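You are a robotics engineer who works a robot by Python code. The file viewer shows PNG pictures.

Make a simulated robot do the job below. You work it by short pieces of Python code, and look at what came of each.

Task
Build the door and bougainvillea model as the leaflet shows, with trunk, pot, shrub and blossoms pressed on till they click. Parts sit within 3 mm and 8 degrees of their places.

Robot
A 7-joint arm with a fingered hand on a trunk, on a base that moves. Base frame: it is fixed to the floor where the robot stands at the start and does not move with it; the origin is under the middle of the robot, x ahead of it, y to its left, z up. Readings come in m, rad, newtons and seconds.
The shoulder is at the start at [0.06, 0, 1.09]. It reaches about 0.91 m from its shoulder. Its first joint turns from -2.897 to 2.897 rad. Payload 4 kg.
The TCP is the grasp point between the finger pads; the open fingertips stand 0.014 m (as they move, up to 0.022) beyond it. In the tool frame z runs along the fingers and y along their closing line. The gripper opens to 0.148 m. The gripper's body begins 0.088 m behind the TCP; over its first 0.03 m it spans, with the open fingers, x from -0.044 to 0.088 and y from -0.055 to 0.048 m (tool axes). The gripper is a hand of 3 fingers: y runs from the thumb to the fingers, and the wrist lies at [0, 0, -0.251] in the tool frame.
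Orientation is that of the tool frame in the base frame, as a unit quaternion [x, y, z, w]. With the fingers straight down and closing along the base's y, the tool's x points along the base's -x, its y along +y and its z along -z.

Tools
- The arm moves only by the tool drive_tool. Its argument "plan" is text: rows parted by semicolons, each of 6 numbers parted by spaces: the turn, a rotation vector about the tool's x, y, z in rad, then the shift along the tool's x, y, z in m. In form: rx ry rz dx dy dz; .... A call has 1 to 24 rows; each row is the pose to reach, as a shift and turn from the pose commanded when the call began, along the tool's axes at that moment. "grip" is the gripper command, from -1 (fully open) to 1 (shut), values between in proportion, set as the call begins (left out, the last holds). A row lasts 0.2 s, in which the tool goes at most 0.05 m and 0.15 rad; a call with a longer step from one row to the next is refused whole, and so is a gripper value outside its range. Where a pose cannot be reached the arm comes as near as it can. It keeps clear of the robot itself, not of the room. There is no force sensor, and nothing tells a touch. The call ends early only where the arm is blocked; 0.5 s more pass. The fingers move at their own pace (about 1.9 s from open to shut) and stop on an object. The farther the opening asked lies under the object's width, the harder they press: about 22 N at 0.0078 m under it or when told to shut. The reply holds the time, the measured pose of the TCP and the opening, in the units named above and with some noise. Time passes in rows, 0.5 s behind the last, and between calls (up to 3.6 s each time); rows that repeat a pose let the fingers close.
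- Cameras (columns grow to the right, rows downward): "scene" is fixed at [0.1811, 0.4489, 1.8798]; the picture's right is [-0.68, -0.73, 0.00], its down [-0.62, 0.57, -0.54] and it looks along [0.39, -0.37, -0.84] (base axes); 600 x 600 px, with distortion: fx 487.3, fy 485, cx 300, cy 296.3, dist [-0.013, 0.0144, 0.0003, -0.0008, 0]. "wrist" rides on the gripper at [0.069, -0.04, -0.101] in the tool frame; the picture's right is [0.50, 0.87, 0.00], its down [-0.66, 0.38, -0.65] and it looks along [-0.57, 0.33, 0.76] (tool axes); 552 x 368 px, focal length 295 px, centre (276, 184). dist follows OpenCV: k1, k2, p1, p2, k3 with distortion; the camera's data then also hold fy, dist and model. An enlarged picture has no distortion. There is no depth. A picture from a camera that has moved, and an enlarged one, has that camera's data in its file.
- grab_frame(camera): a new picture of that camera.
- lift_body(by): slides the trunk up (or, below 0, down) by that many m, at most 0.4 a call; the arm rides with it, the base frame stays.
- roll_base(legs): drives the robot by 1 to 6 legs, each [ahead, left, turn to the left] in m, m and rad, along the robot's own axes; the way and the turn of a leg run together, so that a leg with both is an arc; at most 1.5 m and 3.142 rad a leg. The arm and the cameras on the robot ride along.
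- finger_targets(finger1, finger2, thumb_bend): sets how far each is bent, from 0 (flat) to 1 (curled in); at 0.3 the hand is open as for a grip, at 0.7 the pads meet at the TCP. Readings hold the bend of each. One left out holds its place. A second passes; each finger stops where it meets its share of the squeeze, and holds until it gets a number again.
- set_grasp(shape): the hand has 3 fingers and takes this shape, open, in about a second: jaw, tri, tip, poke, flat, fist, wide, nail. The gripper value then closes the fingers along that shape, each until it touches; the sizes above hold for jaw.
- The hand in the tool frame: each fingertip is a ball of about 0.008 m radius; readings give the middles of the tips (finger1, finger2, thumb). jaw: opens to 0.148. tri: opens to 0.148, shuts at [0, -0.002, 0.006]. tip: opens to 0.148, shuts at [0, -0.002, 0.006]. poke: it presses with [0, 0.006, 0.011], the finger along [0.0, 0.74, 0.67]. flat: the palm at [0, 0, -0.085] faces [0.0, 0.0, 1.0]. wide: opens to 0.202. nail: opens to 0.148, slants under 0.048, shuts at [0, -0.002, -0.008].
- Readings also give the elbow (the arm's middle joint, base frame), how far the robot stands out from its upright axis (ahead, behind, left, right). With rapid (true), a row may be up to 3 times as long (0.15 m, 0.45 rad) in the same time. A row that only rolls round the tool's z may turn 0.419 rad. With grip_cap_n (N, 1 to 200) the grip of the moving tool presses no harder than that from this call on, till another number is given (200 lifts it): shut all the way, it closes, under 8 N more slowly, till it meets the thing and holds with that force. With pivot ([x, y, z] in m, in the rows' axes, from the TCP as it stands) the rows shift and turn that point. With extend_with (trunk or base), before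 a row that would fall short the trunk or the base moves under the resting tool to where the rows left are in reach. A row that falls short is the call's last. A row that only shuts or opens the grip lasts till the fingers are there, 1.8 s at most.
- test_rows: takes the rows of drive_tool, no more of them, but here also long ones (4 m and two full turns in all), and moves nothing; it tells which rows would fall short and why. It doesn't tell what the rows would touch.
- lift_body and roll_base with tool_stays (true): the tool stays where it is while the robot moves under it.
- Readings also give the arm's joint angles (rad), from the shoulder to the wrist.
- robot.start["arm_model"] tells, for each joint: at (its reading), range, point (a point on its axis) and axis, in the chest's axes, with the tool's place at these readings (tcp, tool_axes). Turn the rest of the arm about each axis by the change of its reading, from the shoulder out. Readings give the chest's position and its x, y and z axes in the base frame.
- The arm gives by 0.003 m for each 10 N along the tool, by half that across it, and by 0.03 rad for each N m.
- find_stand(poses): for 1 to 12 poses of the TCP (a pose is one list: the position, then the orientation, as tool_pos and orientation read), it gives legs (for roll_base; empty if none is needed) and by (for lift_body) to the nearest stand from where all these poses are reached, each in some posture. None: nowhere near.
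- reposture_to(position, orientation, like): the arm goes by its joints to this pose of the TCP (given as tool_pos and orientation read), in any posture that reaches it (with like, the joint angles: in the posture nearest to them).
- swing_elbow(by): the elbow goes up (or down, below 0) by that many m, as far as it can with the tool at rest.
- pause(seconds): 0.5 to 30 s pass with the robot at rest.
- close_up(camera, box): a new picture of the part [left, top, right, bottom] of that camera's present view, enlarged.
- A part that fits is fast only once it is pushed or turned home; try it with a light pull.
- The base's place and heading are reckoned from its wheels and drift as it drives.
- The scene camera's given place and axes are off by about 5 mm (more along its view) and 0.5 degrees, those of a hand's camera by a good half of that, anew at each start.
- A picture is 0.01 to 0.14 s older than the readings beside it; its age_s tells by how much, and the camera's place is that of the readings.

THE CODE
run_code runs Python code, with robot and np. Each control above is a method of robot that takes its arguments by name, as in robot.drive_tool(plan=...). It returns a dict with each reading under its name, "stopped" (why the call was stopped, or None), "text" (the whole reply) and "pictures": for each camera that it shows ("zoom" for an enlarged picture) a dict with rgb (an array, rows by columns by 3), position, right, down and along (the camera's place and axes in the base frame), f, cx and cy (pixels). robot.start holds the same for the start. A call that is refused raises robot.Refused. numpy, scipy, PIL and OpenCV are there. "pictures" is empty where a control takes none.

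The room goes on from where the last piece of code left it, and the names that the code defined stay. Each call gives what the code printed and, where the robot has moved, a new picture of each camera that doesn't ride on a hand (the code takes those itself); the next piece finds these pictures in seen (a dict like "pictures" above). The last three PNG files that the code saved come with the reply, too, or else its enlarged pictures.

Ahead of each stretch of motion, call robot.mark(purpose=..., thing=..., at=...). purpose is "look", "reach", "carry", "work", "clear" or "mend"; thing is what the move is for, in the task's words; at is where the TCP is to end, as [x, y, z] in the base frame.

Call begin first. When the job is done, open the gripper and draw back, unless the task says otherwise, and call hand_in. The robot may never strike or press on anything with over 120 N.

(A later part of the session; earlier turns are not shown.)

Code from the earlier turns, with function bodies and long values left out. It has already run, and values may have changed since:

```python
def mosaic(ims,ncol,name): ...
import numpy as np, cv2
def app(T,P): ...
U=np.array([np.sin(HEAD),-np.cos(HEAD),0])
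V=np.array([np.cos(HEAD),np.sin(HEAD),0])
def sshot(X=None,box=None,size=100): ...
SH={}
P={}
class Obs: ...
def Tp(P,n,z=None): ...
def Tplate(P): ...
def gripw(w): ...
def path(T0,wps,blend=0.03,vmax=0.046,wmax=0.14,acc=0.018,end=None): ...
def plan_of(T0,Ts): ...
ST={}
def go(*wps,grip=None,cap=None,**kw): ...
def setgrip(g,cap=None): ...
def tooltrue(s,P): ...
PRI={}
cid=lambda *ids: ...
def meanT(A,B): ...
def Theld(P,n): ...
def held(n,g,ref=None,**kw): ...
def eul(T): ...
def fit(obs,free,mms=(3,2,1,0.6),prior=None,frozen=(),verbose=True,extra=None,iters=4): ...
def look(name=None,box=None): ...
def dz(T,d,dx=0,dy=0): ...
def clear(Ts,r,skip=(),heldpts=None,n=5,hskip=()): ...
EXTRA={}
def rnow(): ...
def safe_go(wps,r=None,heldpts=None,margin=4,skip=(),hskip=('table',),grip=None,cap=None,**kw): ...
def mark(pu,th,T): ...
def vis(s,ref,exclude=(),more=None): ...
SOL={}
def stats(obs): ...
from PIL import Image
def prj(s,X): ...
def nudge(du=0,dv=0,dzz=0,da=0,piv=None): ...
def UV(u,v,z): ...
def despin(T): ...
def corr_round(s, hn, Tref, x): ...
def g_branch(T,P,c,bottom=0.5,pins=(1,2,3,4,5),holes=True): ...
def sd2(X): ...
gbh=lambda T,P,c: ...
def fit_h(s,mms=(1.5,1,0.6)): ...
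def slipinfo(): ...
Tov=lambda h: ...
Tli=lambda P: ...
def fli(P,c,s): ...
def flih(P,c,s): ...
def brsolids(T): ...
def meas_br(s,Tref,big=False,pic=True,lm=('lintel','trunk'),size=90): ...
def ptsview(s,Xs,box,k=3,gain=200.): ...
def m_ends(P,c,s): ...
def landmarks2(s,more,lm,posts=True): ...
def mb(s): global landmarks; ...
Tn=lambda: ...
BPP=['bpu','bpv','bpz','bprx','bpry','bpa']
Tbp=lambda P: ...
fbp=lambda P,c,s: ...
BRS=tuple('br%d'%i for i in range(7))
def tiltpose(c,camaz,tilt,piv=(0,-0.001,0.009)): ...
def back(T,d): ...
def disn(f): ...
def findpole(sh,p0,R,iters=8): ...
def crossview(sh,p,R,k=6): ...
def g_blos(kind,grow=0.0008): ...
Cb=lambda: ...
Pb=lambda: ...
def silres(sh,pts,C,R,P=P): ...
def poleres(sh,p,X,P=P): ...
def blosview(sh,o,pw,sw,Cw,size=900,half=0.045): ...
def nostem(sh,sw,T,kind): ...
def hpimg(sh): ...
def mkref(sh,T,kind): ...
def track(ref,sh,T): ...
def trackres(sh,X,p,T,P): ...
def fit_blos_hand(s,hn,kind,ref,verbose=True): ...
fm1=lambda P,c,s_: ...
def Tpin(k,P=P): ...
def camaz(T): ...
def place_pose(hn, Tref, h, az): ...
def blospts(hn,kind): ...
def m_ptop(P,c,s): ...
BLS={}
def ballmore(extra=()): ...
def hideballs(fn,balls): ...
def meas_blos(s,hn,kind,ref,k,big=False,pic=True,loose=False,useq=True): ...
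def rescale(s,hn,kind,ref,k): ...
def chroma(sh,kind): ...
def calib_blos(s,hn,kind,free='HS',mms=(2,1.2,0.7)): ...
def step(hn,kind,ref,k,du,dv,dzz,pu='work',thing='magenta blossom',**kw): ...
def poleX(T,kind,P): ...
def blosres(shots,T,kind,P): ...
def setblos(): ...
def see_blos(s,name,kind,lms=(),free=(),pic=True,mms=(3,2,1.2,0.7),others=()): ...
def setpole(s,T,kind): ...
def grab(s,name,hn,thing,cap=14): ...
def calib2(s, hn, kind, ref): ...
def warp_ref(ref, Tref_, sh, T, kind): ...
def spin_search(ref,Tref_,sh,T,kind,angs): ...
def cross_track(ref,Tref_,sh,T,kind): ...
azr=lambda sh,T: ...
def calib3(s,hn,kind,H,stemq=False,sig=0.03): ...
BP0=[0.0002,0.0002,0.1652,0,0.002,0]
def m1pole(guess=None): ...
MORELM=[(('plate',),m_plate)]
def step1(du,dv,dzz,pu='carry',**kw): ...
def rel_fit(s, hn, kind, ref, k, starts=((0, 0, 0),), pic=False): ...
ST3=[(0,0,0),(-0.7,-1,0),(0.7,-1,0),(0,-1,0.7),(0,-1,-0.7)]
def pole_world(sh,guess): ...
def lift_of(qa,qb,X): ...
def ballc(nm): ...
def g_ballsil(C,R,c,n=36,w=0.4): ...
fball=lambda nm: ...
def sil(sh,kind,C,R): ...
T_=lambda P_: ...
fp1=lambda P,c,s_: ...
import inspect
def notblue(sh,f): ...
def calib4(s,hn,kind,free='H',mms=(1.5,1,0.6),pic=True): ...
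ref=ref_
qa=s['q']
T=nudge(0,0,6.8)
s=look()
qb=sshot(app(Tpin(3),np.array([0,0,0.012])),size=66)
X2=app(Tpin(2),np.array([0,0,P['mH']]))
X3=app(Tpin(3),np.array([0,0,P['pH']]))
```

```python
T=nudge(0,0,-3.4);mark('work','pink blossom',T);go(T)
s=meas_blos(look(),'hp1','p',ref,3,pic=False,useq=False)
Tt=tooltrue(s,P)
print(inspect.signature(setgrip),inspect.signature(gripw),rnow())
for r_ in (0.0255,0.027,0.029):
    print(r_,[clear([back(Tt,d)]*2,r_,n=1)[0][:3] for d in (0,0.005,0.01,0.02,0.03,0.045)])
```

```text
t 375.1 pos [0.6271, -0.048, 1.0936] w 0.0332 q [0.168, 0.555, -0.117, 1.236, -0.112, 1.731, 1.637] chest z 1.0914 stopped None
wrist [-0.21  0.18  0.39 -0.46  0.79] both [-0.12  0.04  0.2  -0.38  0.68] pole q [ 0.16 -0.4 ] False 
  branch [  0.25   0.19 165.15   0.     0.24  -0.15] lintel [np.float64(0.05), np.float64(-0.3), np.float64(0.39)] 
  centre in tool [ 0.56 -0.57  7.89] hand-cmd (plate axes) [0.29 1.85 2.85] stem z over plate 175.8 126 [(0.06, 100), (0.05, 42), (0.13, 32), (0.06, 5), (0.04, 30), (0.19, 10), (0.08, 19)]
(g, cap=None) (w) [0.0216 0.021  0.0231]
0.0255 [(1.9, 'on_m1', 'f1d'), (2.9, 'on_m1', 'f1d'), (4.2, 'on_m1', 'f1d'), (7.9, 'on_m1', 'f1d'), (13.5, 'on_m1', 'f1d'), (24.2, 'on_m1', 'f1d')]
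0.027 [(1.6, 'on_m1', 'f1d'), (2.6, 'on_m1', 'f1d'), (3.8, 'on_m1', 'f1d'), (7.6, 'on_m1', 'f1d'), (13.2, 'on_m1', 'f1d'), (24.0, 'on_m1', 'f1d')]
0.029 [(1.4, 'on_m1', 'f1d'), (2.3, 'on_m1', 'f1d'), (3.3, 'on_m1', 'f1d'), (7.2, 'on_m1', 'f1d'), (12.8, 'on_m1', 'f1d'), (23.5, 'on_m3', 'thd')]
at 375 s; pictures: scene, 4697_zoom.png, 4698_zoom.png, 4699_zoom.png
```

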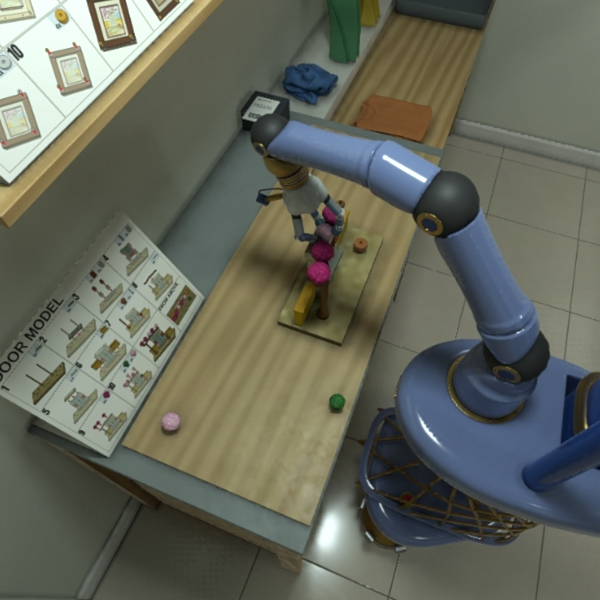

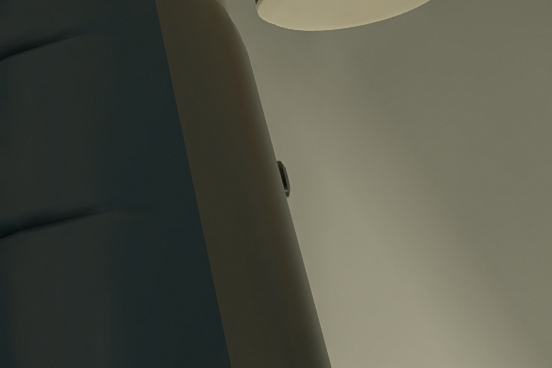

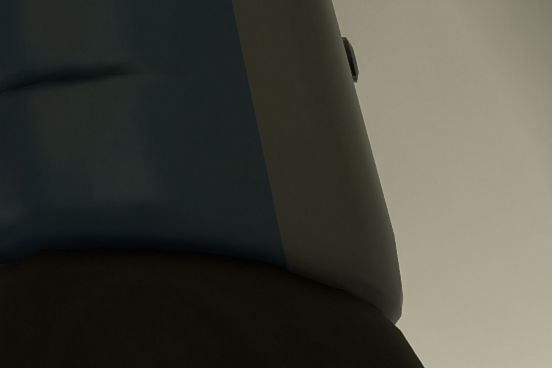

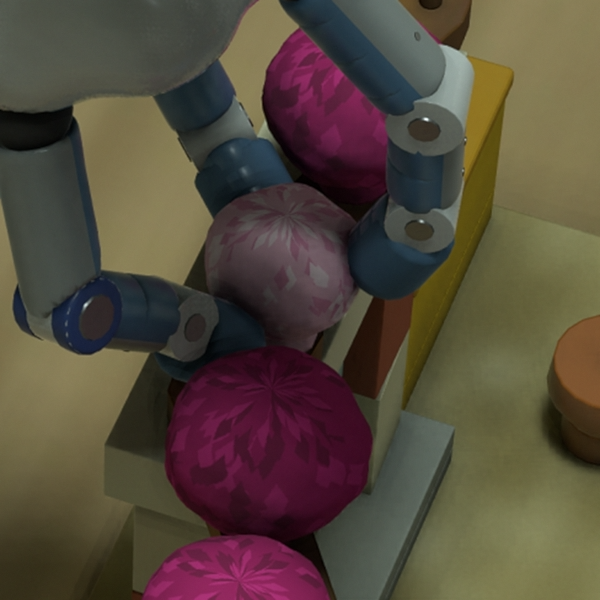

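```python
Tw=lambda P_:tooltrue(s,P_)@Theld(P_,'hp1');Cw=lambda P_:app(Tw(P_),np.array([0,0,P_['pC']]))
s_h=[v for v in SH.values() if isinstance(v,dict) and v.get('id')=='w226']
print(len(s_h),s['id'])
sw=nostem(s,sil(s,'p',Cw(P),P['pR']),Tw(P),'p');print(len(sw))
old=(P['pC'],P['pR'])
fit([],['pC','pR'],mms=(1,),extra=lambda P_:np.tanh(silres(s,sw,Cw(P_),P_['pR'],P_)/0.001),verbose=False);print('C,R',P['pC'],P['pR'],old)
q2=sshot(ballc('p2'),size=50);qg=sshot(ballc('gr'),size=50)
out=[]
for nm,qq in (('p2',q2),('gr',qg)):
    kd=nm[0];sw_=nostem(qq,sil(qq,kd,ballc(nm),P[kd+'R']),Tp(P,nm),kd)
    pq=findpole(qq,findpole(qq,prj(qq,app(Tp(P,nm),np.array([0,0,P[kd+'H']])))[0],40),18)
    print(nm,len(sw_),np.mean(silres(qq,sw_,ballc(nm),P[kd+'R'])),poleres(qq,pq,app(Tp(P,nm),np.array([0,0,P[kd+'H']])))*1000)
    out.append(blosview(qq,Obs(qq,lambda P,c,s_,nm=nm,kd=kd:g_blos(kd,0.0003)(Tp(P,nm),P,c)) if False else [],pq,sw_,ballc(nm),size=700))
mosaic(out,2,'m.png')
```

```text
1 w232
12
C,R 0.022943582077064123 0.019529048696061674 (np.float64(0.023546484228024352), np.float64(0.01876797317585134))
p2 57 -0.00023753968687999683 [0.1414 0.427 ]
gr 56 -9.505287616704812e-06 [ 0.1246 -0.8198]
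at 375 s; pictures: m.png
```

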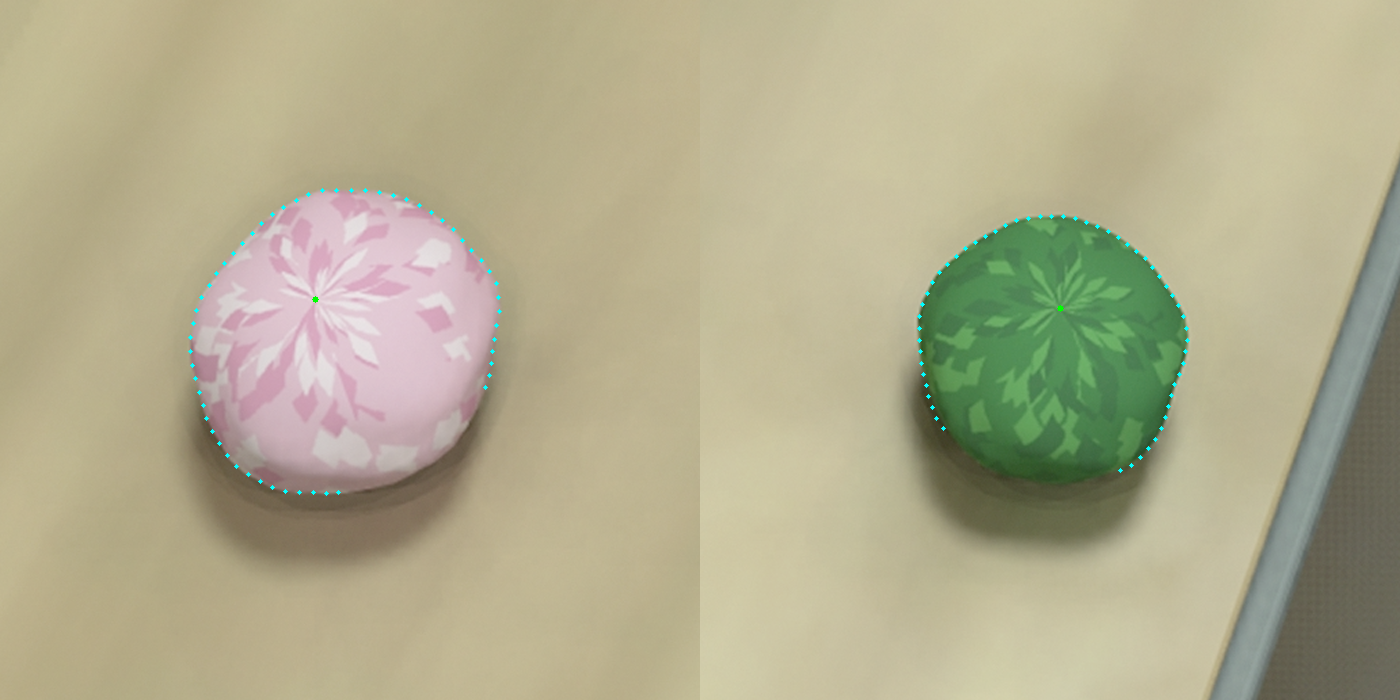

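```python
P['pC']=0.0240;P['pR']=0.0190;P['gH']=0.0383;P['gC']=0.0217
for nm,qq in (('p2',q2),('gr',qg)):
    kd=nm[0];sw_=nostem(qq,sil(qq,kd,ballc(nm),P[kd+'R']),Tp(P,nm),kd)
    pq=findpole(qq,findpole(qq,prj(qq,app(Tp(P,nm),np.array([0,0,P[kd+'H']])))[0],40),18)
    o=(P[nm+'x'],P[nm+'y'])
    fit([],[nm+'x',nm+'y'],mms=(1,),extra=lambda P_:np.r_[poleres(qq,pq,app(Tp(P_,nm),np.array([0,0,P_[kd+'H']])))/0.0002,silres(qq,sw_,app(Tp(P_,nm),np.array([0,0,P_[kd+'C']])),P_[kd+'R'],P_)/0.002],verbose=False)
    print(nm,(np.array([P[nm+'x'],P[nm+'y']])-o)*1000,poleres(qq,pq,app(Tp(P,nm),np.array([0,0,P[kd+'H']])))*1000,np.mean(silres(qq,sw_,ballc(nm),P[kd+'R']))*1000)
BLS['p1']=(3,'p');setblos()
for az in range(90,260,15):
    T=tiltpose(ballc('p2'),az,20,piv=(0,0.0006,0.0095));cl=clear([back(T,0.05),T],0.036,skip=('p2','table'),n=3)
    tx=robot.test_rows(plan=plan_of(ST['cmd'],[back(ST['cmd'],0.04),dz(T,0.25) if False else T]))['text']
    print(az,cl[:2],tx[:110])
```

```text
p2 [ 0.5488 -0.1371] [-0.062  -0.0576] 0.03691886600988827
gr [ 0.3505 -0.4874] [-0.0216 -0.0681] 0.09646382207532647
90 [(20.4, 'leaflet', 'cam', np.float64(1.0)), (285.7, 'plate', 'f1m', np.float64(1.0))] would fall short: row 2 (row 2: joint 6 at its end (1 is at the shoulder); short by 0.158 m and 0.052 rad; no 
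105 [(23.7, 'leaflet', 'cam', np.float64(1.0)), (282.8, 'gr', 'f2m', np.float64(1.0))] would fall short: row 2 (row 2: joint 6 at its end (1 is at the shoulder); short by 0.165 m and 0.035 rad; no 
120 [(34.0, 'leaflet', 'cam', np.float64(1.0)), (281.4, 'gr', 'f2m', np.float64(1.0))] would fall short: row 2 (row 2: joint 6 at its end (1 is at the shoulder); short by 0.163 m and 0.105 rad; no 
135 [(49.4, 'leaflet', 'f1p', np.float64(1.0)), (280.0, 'plate', 'f2m', np.float64(1.0))] would fall short: row 2 (row 2: the arm is stretched; short by 0.154 m and 0.175 rad; no clear posture reaches
150 [(50.5, 'leaflet', 'f1p', np.float64(1.0)), (276.6, 'plate', 'f2m', np.float64(1.0))] would fall short: row 2 (row 2: the arm is stretched; short by 0.14 m and 0.227 rad; no clear posture reaches 
165 [(54.4, 'leaflet', 'f1m', np.float64(1.0)), (275.9, 'plate', 'f2m', np.float64(1.0))] would fall short: row 2 (row 2: the arm is stretched; short by 0.123 m and 0.279 rad; no clear posture reaches
180 [(59.7, 'leaflet', 'f1m', np.float64(1.0)), (278.1, 'plate', 'f2m', np.float64(1.0))] would fall short: row 2 (row 2: the arm is stretched; short by 0.091 m and 0.244 rad; no clear posture reaches
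195 [(65.6, 'leaflet', 'f1d', np.float64(1.0)), (282.8, 'plate', 'f2m', np.float64(1.0))] would fall short: row 2 (row 2: the arm is stretched; short by 0.048 m and 0.157 rad; no clear posture reaches
210 [(72.3, 'leaflet', 'f1d', np.float64(1.0)), (269.9, 'gr', 'thp', np.float64(1.0))] every row is in reach
fingertips at the last pose, as now bent (base frame): [[0.593, 0.442, 0.89], [0.607, 0.
225 [(77.6, 'leaflet', 'f2d', np.float64(1.0)), (258.3, 'gr', 'thp', np.float64(1.0))] every row is in reach
fingertips at the last pose, as now bent (base frame): [[0.587, 0.441, 0.89], [0.61, 0.4
240 [(72.6, 'leaflet', 'f2d', np.float64(1.0)), (251.3, 'gr', 'thp', np.float64(0.75))] every row is in reach
fingertips at the last pose, as now bent (base frame): [[0.582, 0.439, 0.89], [0.611, 0.
255 [(69.4, 'leaflet', 'f2d', np.float64(1.0)), (248.1, 'gr', 'thp', np.float64(0.25))] every row is in reach
fingertips at the last pose, as now bent (base frame): [[0.577, 0.436, 0.89], [0.611, 0.
at 375 s; pictures: scene
```

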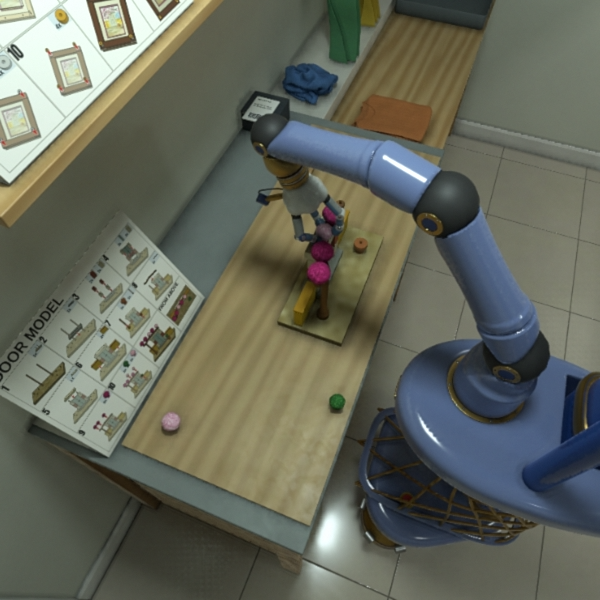

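```python
Tg=tiltpose(ballc('p2'),225,20,piv=(0,0.0006,0.0095));Th=back(Tg,0.05);Th[:3,3]-=Tplate(P)[:3,:3]@np.array([1.5,2.5,-2])/1000
T1=back(ST['cmd'],0.035);T2=back(ST['cmd'],0.06);T2[2,3]+=0.01
Tm=meanT([T2,Th]) if False else None
Tu=back(Th,0.07);Tu[2,3]+=0.06
Ts=path(T1,[T2,Tu,Th],blend=0.04);print(len(Ts),clear([T1]+Ts,0.036,n=4)[:4])
print(robot.test_rows(plan=plan_of(ST['cmd'],[T1]+Ts))['text'][:200] if len(Ts)<24 else 'long')
```

```text
22 [(11.8, 'on_m3', 'thd', np.float64(0.0)), (13.5, 'on_m1', 'f1d', np.float64(0.0)), (18.8, 'on_p1', 'f1d', np.float64(0.0)), (32.6, 'p2', 'f2d', np.float64(1.0))]
every row is in reach
fingertips at the last pose, as now bent (base frame): [[0.568, 0.447, 0.939], [0.59, 0.419, 0.95], [0.554, 0.411, 0.939]]
at 375 s; pictures: scene
```

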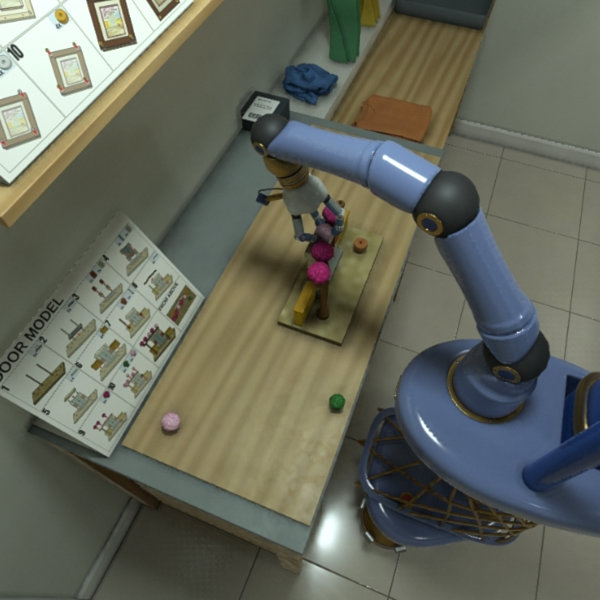

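```python
mark('clear','pink blossom',T1)
setgrip(gripw(0.043));print(ST['r']['width'],rnow())
if ST['r']['width']>0.04:
    go(T1)
    qc=sshot(app(Tpin(3),np.array([0,0,0.012])),size=66);lift_of(qa,qc,X2);lift_of(qa,qc,X3)
    Image.fromarray(qc['rgb']).save('a.png')
```

```text
t 376.5 pos [0.6265, -0.0466, 1.0927] w 0.0427 q [0.168, 0.555, -0.117, 1.239, -0.11, 1.728, 1.637] chest z 1.0913 stopped None
[[0.0248, 0.0142, 0.0063], [-0.0254, 0.014, 0.0057], [-0.0001, -0.0286, 0.0063]] [0.59, 0.59, 0.58]
0.0427 [0.0286 0.029  0.0286]
t 377.7 pos [0.6384, -0.0395, 1.1263] w 0.0427 q [0.164, 0.599, -0.12, 1.068, -0.106, 1.857, 1.627] chest z 1.0913 stopped None
image up -0.09 right -0.3 (1 mm lift gives 0.54 )
image up 0.07 right -0.06 (1 mm lift gives 0.54 )
at 378 s; pictures: scene, a.png
```

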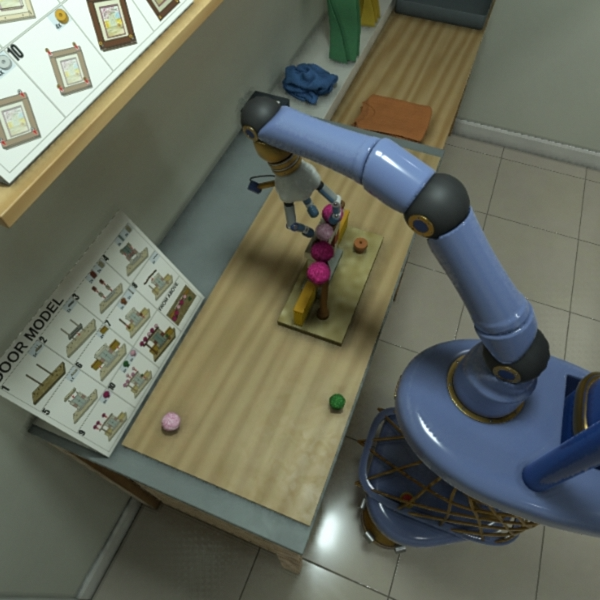

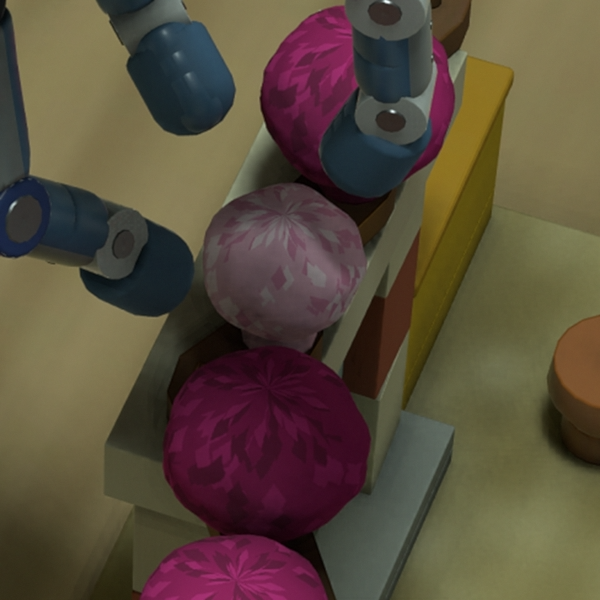

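```python
mark('reach','pink blossom',Th)
safe_go([T2,Tu,Th],r=0.036,grip=gripw(0.057),blend=0.04,margin=6)
s=look();see_blos(s,'p2','p')
```

```text
clear [(11.8, 'on_m3', 'thd', 0.0), (13.5, 'on_m1', 'f1d', 0.0), (18.8, 'on_p1', 'f1d', 0.0), (32.6, 'p2', 'f2d', 1.0)]
t 382.6 pos [0.5687, 0.4261, 0.9483] w 0.0566 q [-0.527, 1.058, 0.265, 0.77, -0.604, 1.332, 0.562] chest z 1.0891 stopped None
centre in tool [ 0.37  3.38 64.54] sil 0.51 -0.1 56 [(0.05, 28)] err [-1.55 -1.57 -2.17 -0.35 -0.15  0.01] cam [np.float64(-1.0), np.float64(-2.1), np.float64(-0.6), np.float64(0.6), np.float64(0.2), np.float64(-0.0)]
at 383 s; pictures: scene, a.png
```

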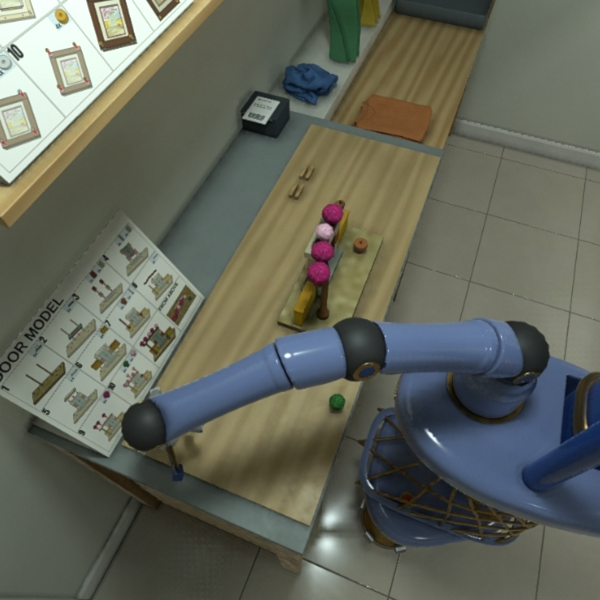

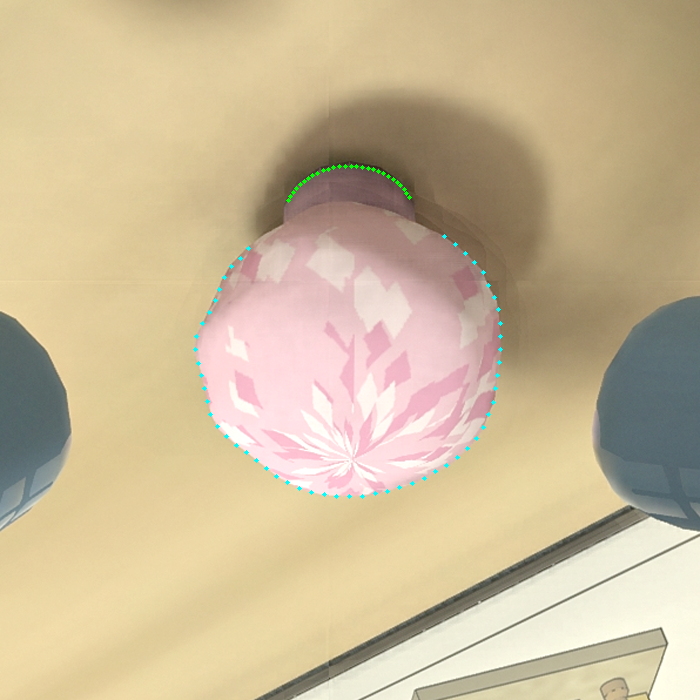

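```python
Tg=tiltpose(ballc('p2'),225,20,piv=(0.0003,0.0,0.0085)); Ta=Tg.copy(); Ta[:3,3]-=tooltrue(s,P)[:3,3]-s['cmd'][:3,3]
mark('reach','pink blossom',Ta)
safe_go([back(Ta,0.025),Ta],skip=('p2',),margin=4,blend=0.012); s=look(); see_blos(s,'p2','p')
```

```text
clear [(5.2, 'table', 'f1d', 1.0), (74.0, 'leaflet', 'f2d', 1.0), (260.8, 'gr', 'thp', 1.0), (290.7, 'plate', 'thm', 1.0)]
t 383.6 pos [0.5915, 0.4224, 0.8957] w 0.0566 q [-0.504, 1.147, 0.246, 0.756, -0.609, 1.248, 0.559] chest z 1.0891 stopped None
centre in tool [ 0.41 -0.69  6.85] sil 0.58 -0.34 49 [(0.09, 30)] err [-1.65 -0.94 -0.53 -0.44 -0.19  0.13] cam [np.float64(-0.7), np.float64(-2.2), np.float64(0.3), np.float64(-0.8), np.float64(0.2), np.float64(0.3)]
at 384 s; pictures: scene, a.png
```

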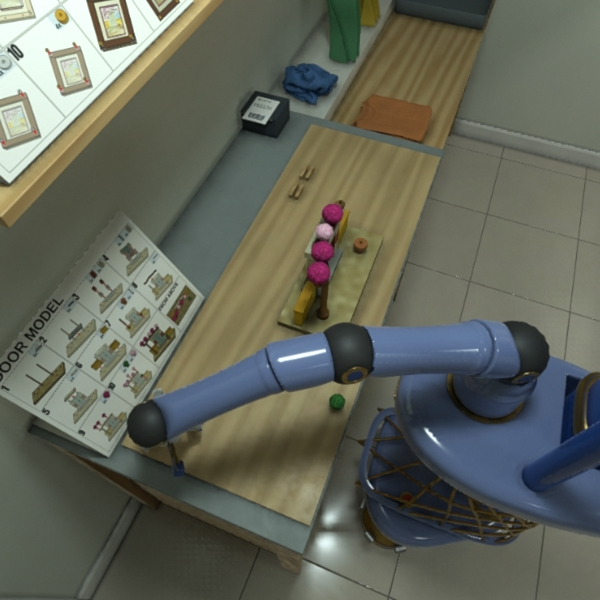

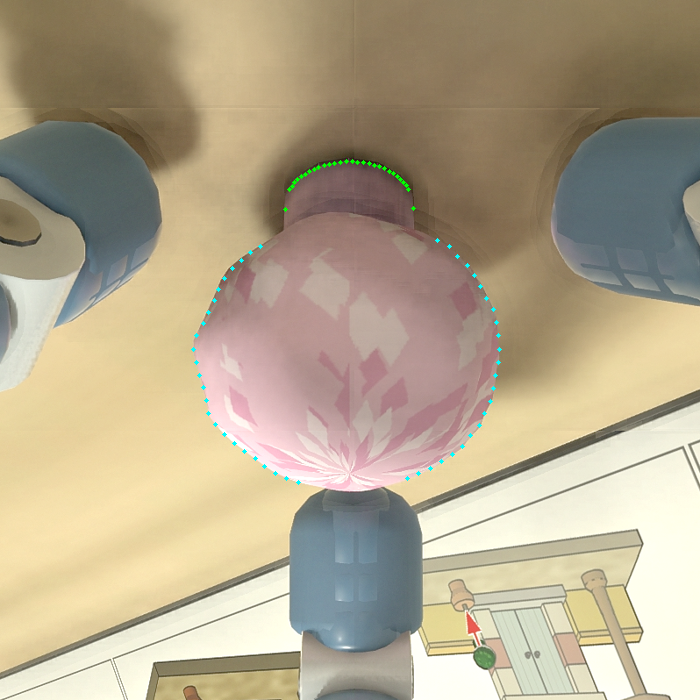

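```python
T=back(ST['cmd'],0.0024);mark('reach','pink blossom',T);go(T)
s=look();see_blos(s,'p2','p',pic=False)
s,ref=grab(s,'p2','hp2','pink blossom')
```

```text
t 384.1 pos [0.5894, 0.4226, 0.8989] w 0.0566 q [-0.506, 1.14, 0.246, 0.759, -0.609, 1.25, 0.559] chest z 1.0891 stopped None
centre in tool [-0.16 -0.36  9.8 ] sil 0.56 -0.4 51 [(0.05, 30)] err [-1.08 -1.27 -1.08 -0.36 -0.09  0.07] cam [np.float64(-0.8), np.float64(-2.1), np.float64(0.6), np.float64(-0.2), np.float64(-0.2), np.float64(0.0)]
pole [np.float64(-0.09), np.float64(0.33), np.float64(42.13)]
t 385.6 pos [0.5896, 0.4225, 0.8989] w 0.0309 q [-0.506, 1.14, 0.246, 0.759, -0.609, 1.25, 0.559] chest z 1.0891 stopped None
386.6 [[0.0196, 0.0113, 0.0049], [-0.0201, 0.0117, 0.0051], [-0.0009, -0.02, 0.006]] 0.0309
tracked 60 rms px 0.061 pole [-0.12 -0.21] [(0.04, 32)] centre in tool [-0.13  1.95  8.37] world tilt [-6.46  2.39]
at 387 s; pictures: scene, a.png
```

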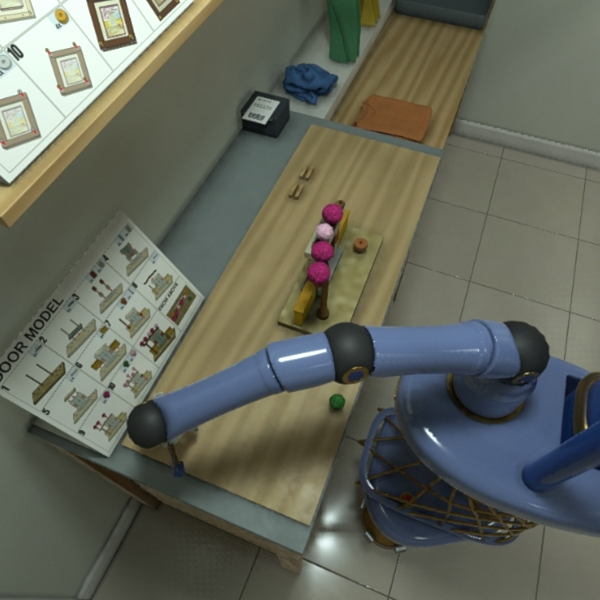

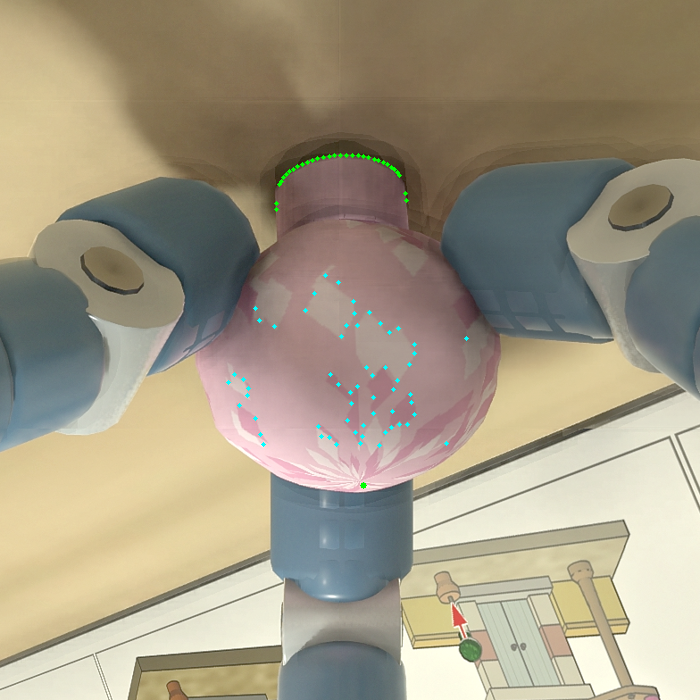

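```python
print(rnow())
for az in list(range(60,130,10))+[200,230,250,270,290]:
    T=place_pose('hp2',Tpin(5),-0.002,az);Th=place_pose('hp2',Tpin(5),0.06,az)
    Tu=ST['cmd'].copy();Tu[2,3]+=0.2
    tx=robot.test_rows(plan=plan_of(ST['cmd'],[Tu,Th,T]))['text']
    print(az,np.degrees(np.arccos(-T[2,2])).round(1),[c[:3] for c in clear([T,T],rnow(),n=1)[:2]],clear([T,T],0.031,n=1)[0][:3],tx[:60].replace('\n',' '))
```

```text
[0.0226 0.0233 0.02  ]
60 26.8 [(5.8, 'branch', 'thd')] (5.6, 'branch', 'thd') would fall short: row 1, 2, 3 (row 1: the arm is stretched; 
70 26.7 [(5.6, 'branch', 'thd')] (3.7, 'branch', 'thd') would fall short: row 1, 2, 3 (row 1: the arm is stretched; 
80 26.7 [(5.6, 'branch', 'thd')] (2.8, 'branch', 'thd') would fall short: row 1, 2, 3 (row 1: the arm is stretched; 
90 26.6 [(4.1, 'on_m1', 'thm')] (1.7, 'on_m1', 'thd') would fall short: row 1, 2 (row 1: the arm is stretched; sho
100 26.6 [(-2.8, 'on_m1', 'thm')] (-6.5, 'on_m1', 'thm') would fall short: row 1, 2 (row 1: the arm is stretched; sho
110 26.6 [(-9.8, 'on_m1', 'thm')] (-14.5, 'on_m1', 'thm') would fall short: row 1 (row 1: the arm is stretched; short 
120 26.5 [(-16.5, 'on_m1', 'thm')] (-22.5, 'on_m1', 'thm') would fall short: row 1 (row 1: the arm is stretched; short 
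200 26.5 [(-4.2, 'on_m1', 'f1m')] (-4.0, 'on_m1', 'f1m') would fall short: row 1 (row 1: the arm is stretched; short 
230 26.5 [(-15.6, 'on_m1', 'f1m')] (-20.5, 'on_m1', 'f1m') would fall short: row 1 (row 1: the arm is stretched; short 
250 26.6 [(-6.3, 'on_m1', 'f1m')] (-10.8, 'on_m1', 'f1m') would fall short: row 1 (row 1: the arm is stretched; short 
270 26.7 [(6.4, 'on_m1', 'f1m')] (3.7, 'on_m1', 'f1d') would fall short: row 1 (row 1: the arm is stretched; short 
290 26.8 [(9.8, 'branch', 'thd')] (15.2, 'branch', 'f1d') would fall short: row 1 (row 1: the arm is stretched; short
at 387 s; pictures: scene
```

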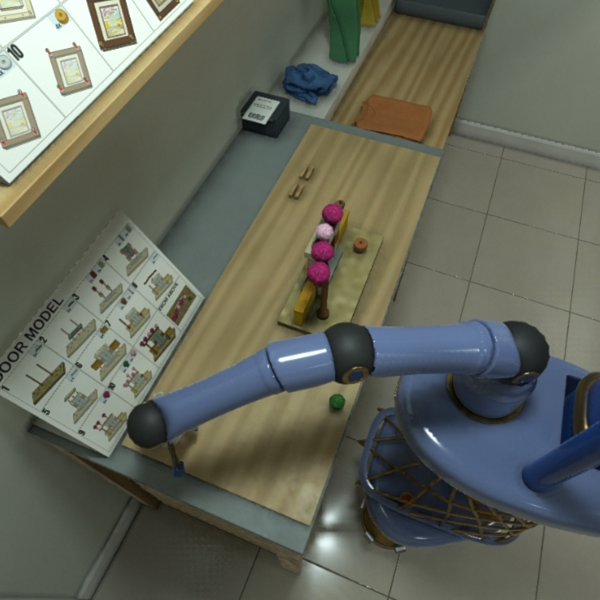

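```python
def carry_wps(Ta,hover=0.06):
    T0=ST['cmd'];T1=back(T0,0.05);T1[2,3]+=0.02
    Th=Ta.copy();Th[2,3]+=hover
    return T1,Th
for az in (80,85,272,276,280,285,290,295):
    T=place_pose('hp2',Tpin(5),-0.002,az);Ta=place_pose('hp2',Tpin(5),0.02,az)
    T1,Th=carry_wps(Ta,0.05)
    Tm=meanT([T1,Th]) if False else None
    Ts=path(T1,[Th]);Tm=Ts[len(Ts)//3].copy();Tm[2,3]=Th[2,3]-0.02;Tm[:3,3]-=0.10*V
    r_=robot.test_rows(plan=plan_of(ST['cmd'],[T1,Tm,Th,T]));tx=r_['text']
    print(az,[c[:3] for c in clear([T,T],rnow(),n=1)[:3]],[c[:3] for c in clear([T,T],0.031,n=1)[:2]],tx[:100].replace('\n',' '))
print(list(SOL) if isinstance(SOL,dict) else SOL, list(EXTRA))
```

```text
80 [(5.6, 'branch', 'thd')] [(2.8, 'branch', 'thd')] would fall short: row 3, 4 (row 3: joint 6 at its end (1 is at the shoulder); short by 0.054 m and 0
85 [(5.6, 'branch', 'thd')] [(2.7, 'branch', 'thd')] would fall short: row 3, 4 (row 3: joint 6 at its end (1 is at the shoulder); short by 0.041 m and 0
272 [(7.7, 'on_m1', 'f1m')] [(5.1, 'on_m1', 'f1d')] every row is in reach fingertips at the last pose, as now bent (base frame): [[0.656, -0.141, 1.084]
276 [(9.8, 'branch', 'f1d')] [(7.8, 'on_m1', 'f1d')] every row is in reach fingertips at the last pose, as now bent (base frame): [[0.656, -0.142, 1.084]
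280 [(9.9, 'branch', 'thd')] [(10.4, 'on_m1', 'f1d')] every row is in reach fingertips at the last pose, as now bent (base frame): [[0.655, -0.144, 1.084]
285 [(9.9, 'branch', 'thd')] [(13.5, 'on_m1', 'f1d')] every row is in reach fingertips at the last pose, as now bent (base frame): [[0.655, -0.146, 1.084]
290 [(9.8, 'branch', 'thd')] [(15.2, 'branch', 'f1d')] every row is in reach fingertips at the last pose, as now bent (base frame): [[0.654, -0.148, 1.084]
295 [(9.7, 'branch', 'thd')] [(15.7, 'branch', 'thd')] every row is in reach fingertips at the last pose, as now bent (base frame): [[0.654, -0.15, 1.084],
['door1', 'door2', 'lintel', 'wB', 'wA', 'trunk', 'trunkb', 'pot', 'br0', 'br1', 'br2', 'br3', 'br4', 'br5', 'br6'] ['door1', 'door2', 'branch', 'lintel', 'wBp', 'wAp', 'trunk', 'trunkpin', 'trunkb', 'potp', 'potpin', 'on_m1', 'st_m1', 'on_m2', 'st_m2', 'on_m3', 'st_m3', 'on_p1', 'st_p1']
at 387 s; pictures: scene
```

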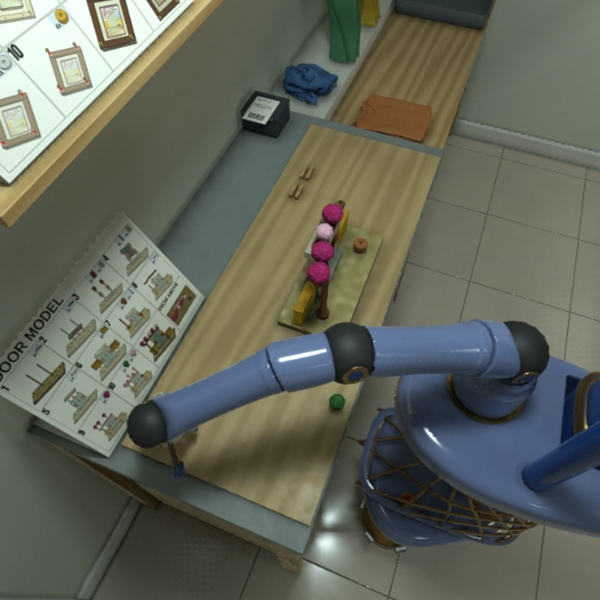

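```python
Ta=place_pose('hp2',Tpin(5),0.018,282);Ta[:3,3]-=Tplate(P)[:3,:3]@np.array([0,0,-1.0])/1000
T0=ST['cmd'];T1=back(T0,0.05);T1[2,3]+=0.02
Th=back(Ta,0.012);Th[2,3]+=0.03
Ts=path(T1,[Th]);Tm=Ts[len(Ts)//2].copy();Tm[:3,3]=UV(0.17,0.45,Th[2,3]-0.005)
Tn=Th.copy();Tn[:3,3]+=-0.045*V-0.03*U;Tn[2,3]+=0.015
wps=[T1,Tm,Tn,Th,Ta]
Ts=path(T0,wps,blend=0.05);print(len(Ts),clear([T0]+Ts,rnow(),skip=('table',),heldpts=blospts('hp2','p'),hskip=('table',),n=4)[:5])
mark('carry','pink blossom',Ta)
safe_go(wps,heldpts=blospts('hp2','p'),skip=('table',),margin=8,blend=0.05)
s=meas_blos(look(),'hp2','p',ref,5,big=True,useq=False)
```

```text
20 [(10.3, 'branch', 'held', np.float64(1.0)), (15.4, 'on_m1', 'f1d', np.float64(1.0)), (21.8, 'postR', 'held', np.float64(1.0)), (28.3, 'lintel', 'held', np.float64(1.0))]
clear [(10.3, 'branch', 'held', 1.0), (15.4, 'on_m1', 'f1d', 1.0), (21.8, 'postR', 'held', 1.0), (28.3, 'lintel', 'held', 1.0)]
t 391.1 pos [0.6757, -0.155, 1.1136] w 0.0303 q [0.007, 0.319, -0.944, 1.707, 0.77, 1.182, -2.447] chest z 1.0892 stopped None
wrist [ 1.85 -3.86 21.87 -1.19 -0.35] both [ 1.77 -3.5  21.52 -1.17 -0.24] pole q [ 1.58 -0.1 ] False 
  branch [  0.33   0.24 165.24  -0.09   0.12   0.01] lintel [np.float64(-0.13), np.float64(-0.44), np.float64(6.83)] 
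  centre in tool [-0.21  2.08  6.92] hand-cmd (plate axes) [ 1.5  -2.18  1.41] stem z over plate 196.91 41 [(0.13, 86), (0.04, 33), (0.05, 16), (0.03, 34), (0.18, 21), (0.01, 5)]
at 391 s; pictures: scene, m.png
```

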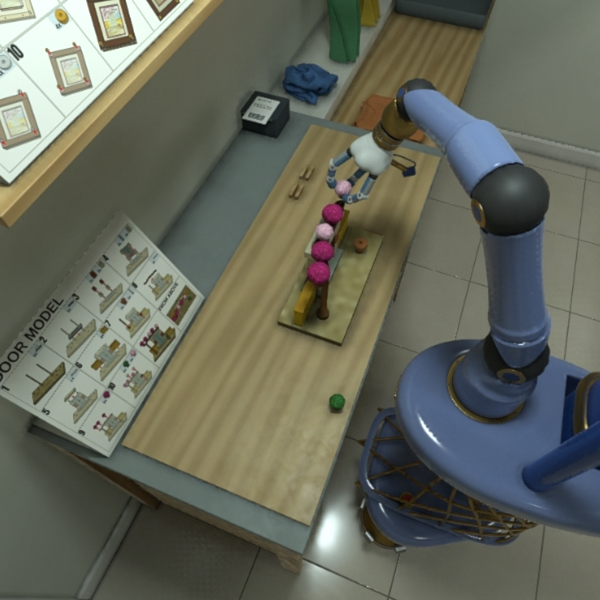

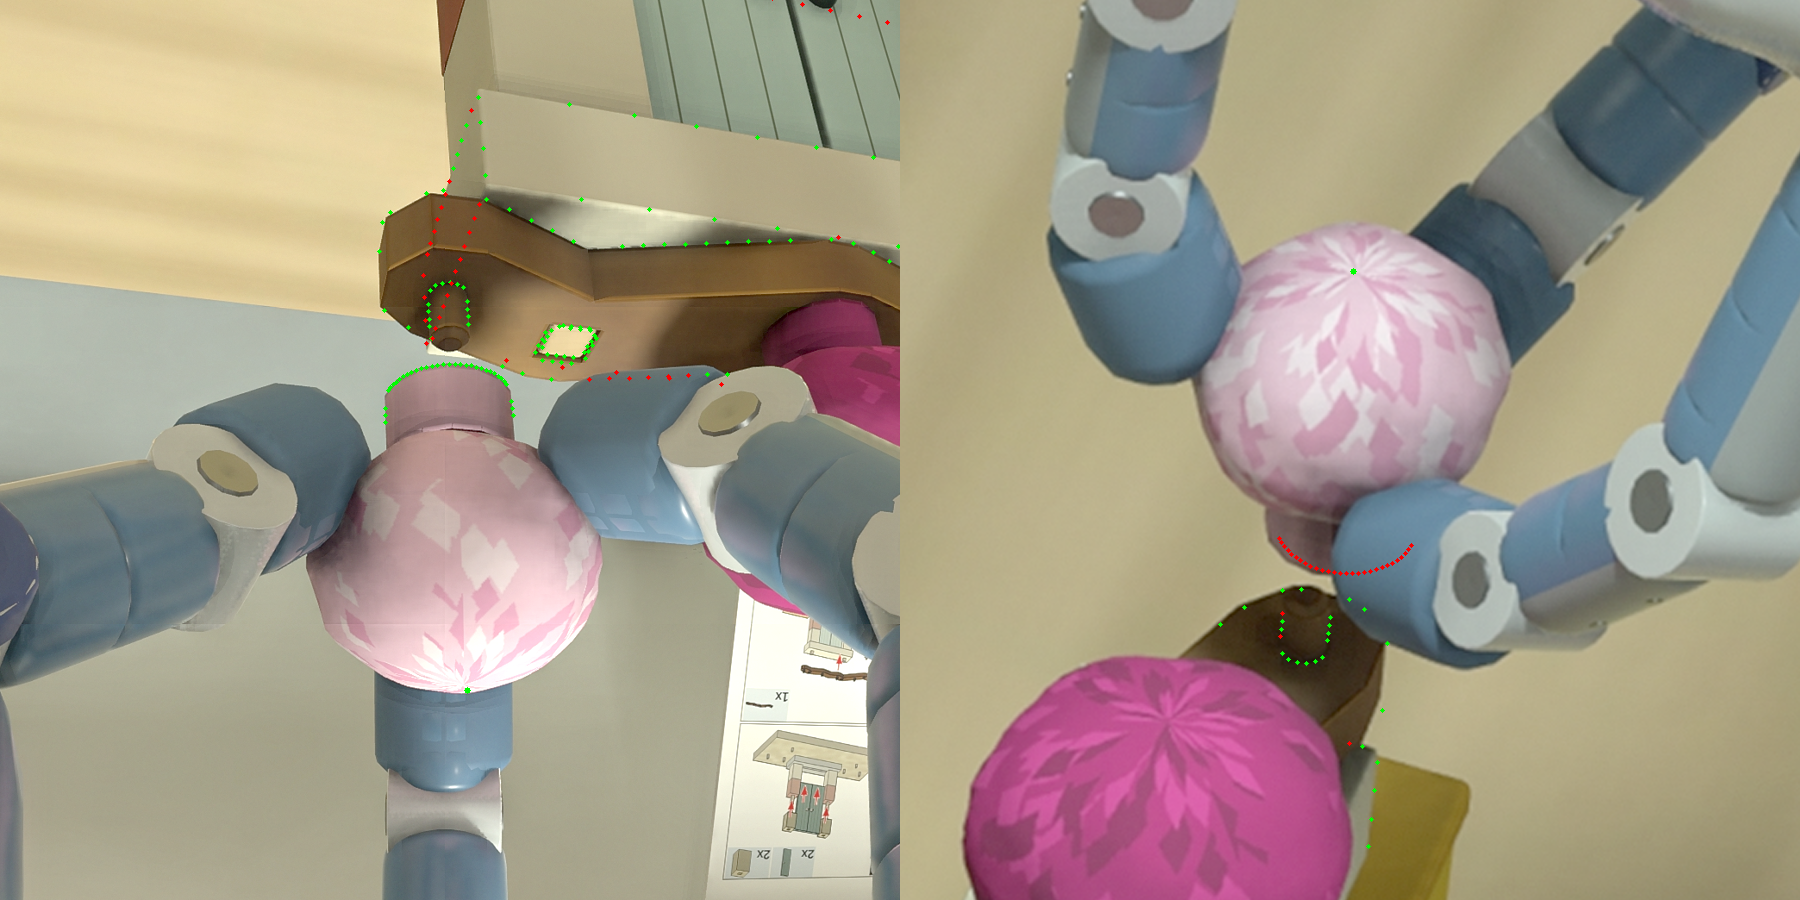

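```python
def joint(s,hn,kind,k,stem=True,pic=True):
    hp=['%s_%d'%(hn,i) for i in range(6)];Tw=lambda P_:tooltrue(s,P_)@Theld(P_,hn);q=s['q'];P.update(polex=0.,poley=0.)
    def balls():
        b=[(app(Tw(P),np.array([0,0,P[kind+'C']])),P[kind+'R']+0.002),(app(Tw(P),np.array([0,0,0.003])),0.0095)]
        for nm,(kk,kd) in BLS.items(): b+=[(app(Tpin(kk),np.array([0,0,P[kd+'C']])),P[kd+'R']+0.002),(app(Tpin(kk),np.array([0,0,0.003])),0.0105)]
        return b
    pins=tuple(i for i in range(1,6) if i not in [v[0] for v in BLS.values()])
    fb=lambda P,c,s_:g_branch(Tbp(P),P,c,bottom=0.5,pins=pins)
    pr=dict(PRI);pr.update({n:(P[n],0.003 if i<3 else 0.05) for i,n in enumerate(hp)});pr.update({n:(BP0[i],[0.0005,0.0005,0.0002,0.002,0.002,0.006][i]) for i,n in enumerate(BPP)})
    pr.update({n:(0,0.002 if i<3 else 0.003) for i,n in enumerate(cid(s['id']))});pr.update({'lpu':(0,0.0004),'lpv':(0,0.0004),'lpa':(0,0.004)})
    pq=findpole(q,findpole(q,prj(q,poleX(Tw(P),kind,P))[0],24),18);pw=s['bl'][2]
    ex=lambda P_:blosres([(s,pw,None),(q,pq,None)],Tw(P_),kind,P_)
    for mms in ((2,1.2),(1,0.6)):
        ol=[Obs(vis(s,s,BRS+('postL','postR')),hideballs(fb,balls())),Obs(vis(s,s,('lintel',)),hideballs(fli,balls())),Obs(vis(s,s,BRS+('postL','postR','lintel')),hideballs(m_ptop,balls()))]+[Obs(vis(s,s,e_),hideballs(f_,balls())) for e_,f_ in MORELM]+[Obs(s,held(hn,g_blos(kind,0.0003)))]
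        oq=[Obs(vis(q,s,BRS+('postL','postR')),notblue(q,hideballs(fb,balls()))),Obs(vis(q,s,('lintel',)),hideballs(fli,balls()))]+([Obs(q,notblue(q,held(hn,g_blos(kind,0.0003),ref=s)))] if stem else [])
        fit(ol+oq,hp+cid(s['id'])+BPP+['lpu','lpv','lpa'],mms=mms,prior=pr,extra=ex,verbose=False)
    s['off']=despin(np.linalg.inv(Tpin(k))@Tw(P));Xp=poleX(Tw(P),kind,P)
    print('joint',eul(s['off'])[:5],'pole res',(poleres(s,pw,Xp)*1000).round(2),(poleres(q,pq,Xp)*1000).round(2),'\n  branch',np.r_[np.array([P[n] for n in BPP[:3]])*1000,np.degrees([P[n] for n in BPP[3:]])].round(2),
      'centre in tool',(app(Theld(P,hn),np.array([0,0,P[kind+'C']]))*1000).round(2),'cam',[round(P[n]*1000,1) for n in cid(s['id'])],stats([x for x in ol+oq if x.ok is not None]))
    if pic: mosaic([blosview(s,ol,pw,None,app(Tw(P),np.array([0,0,0.0])),size=900,half=0.045),blosview(q,oq,pq,None,app(Tw(P),np.array([0,0,0.005])),size=900,half=0.04)],2,'m.png')
    return mkref(s,Tw(P),kind)
ref_=joint(s,'hp2','p',5)
```

```text
joint [ 1.66 -2.74 20.84 -1.95 -0.77] pole res [-0.09 -0.22] [-0.12  0.33] 
  branch [  0.26   0.51 165.12  -0.08   0.11  -0.18] centre in tool [-0.25  2.33  7.  ] cam [np.float64(4.6), np.float64(-2.6), np.float64(-1.3), np.float64(-1.2), np.float64(1.4), np.float64(2.1)] [(0.16, 87), (0.06, 32), (0.04, 16), (0.05, 34), (0.13, 18), (0.08, 4), (0.05, 11)]
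at 391 s; pictures: m.png
```

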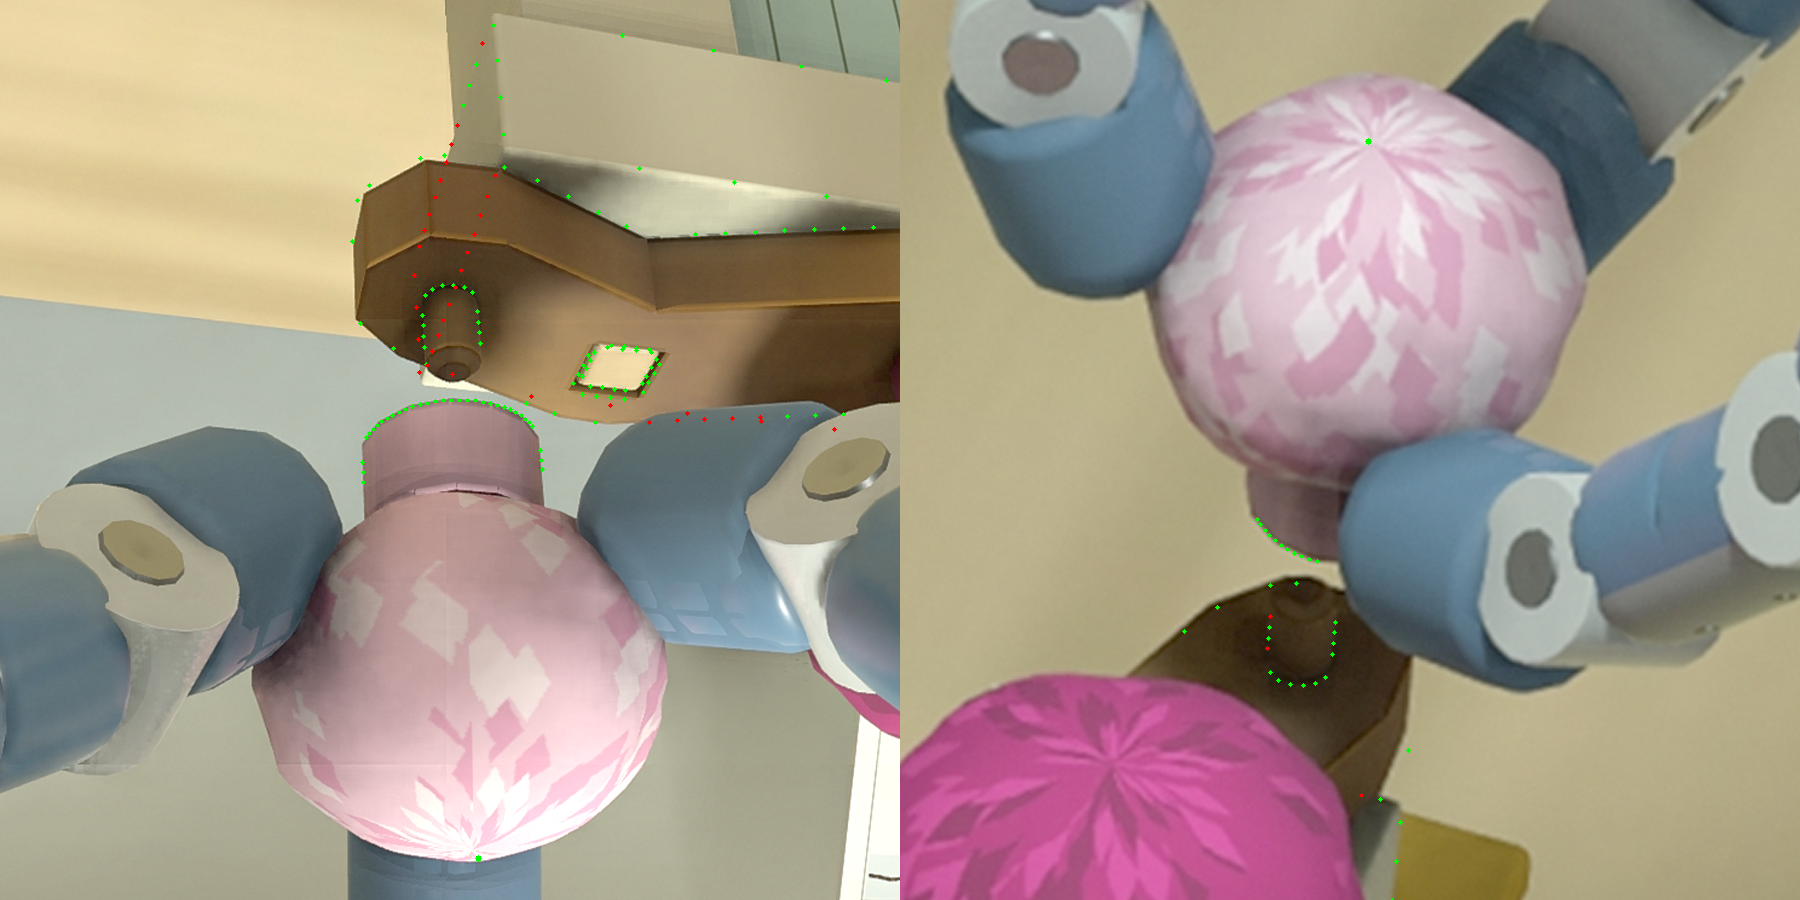

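```python
ref=ref_
Ta=corr_round(s,'hp2',Tpin(5),[0,0,11.0,-0.5,0,0]);mark('carry','pink blossom',Ta)
go(Ta)
s=meas_blos(look(),'hp2','p',ref,5,useq=False,pic=False)
ref_=joint(s,'hp2','p',5)
```

```text
t 391.8 pos [0.6764, -0.1545, 1.1034] w 0.0306 q [0.026, 0.323, -0.927, 1.737, 0.81, 1.157, -2.487] chest z 1.0892 stopped None
wrist [-0.64  8.01 10.79 -0.58 -1.53] both [-0.48  7.62 11.18 -0.49 -1.65] pole q [ 4.59 -2.69] False 
  branch [  1.02   0.84 165.45  -0.02   0.32  -0.24] lintel [np.float64(-0.16), np.float64(0.26), np.float64(-3.24)] 
  centre in tool [-0.04  2.47  6.78] hand-cmd (plate axes) [1.17 6.87 0.67] stem z over plate 186.5 131 [(0.17, 46), (0.03, 7), (0.2, 11), (0.06, 34), (0.08, 4), (0.03, 6)]
joint [ 0.42  6.88 12.2  -0.64 -1.84] pole res [ 0.06 -0.16] [-0.01 -0.62] 
  branch [  0.71   0.95 165.07  -0.     0.32  -0.45] centre in tool [0.31 2.29 5.95] cam [np.float64(-2.5), np.float64(0.1), np.float64(2.8), np.float64(9.1), np.float64(-2.5), np.float64(-11.8)] [(0.21, 42), (0.18, 10), (0.28, 12), (0.06, 34), (0.17, 5), (0.05, 6), (0.56, 11)]
at 392 s; pictures: scene, m.png
```

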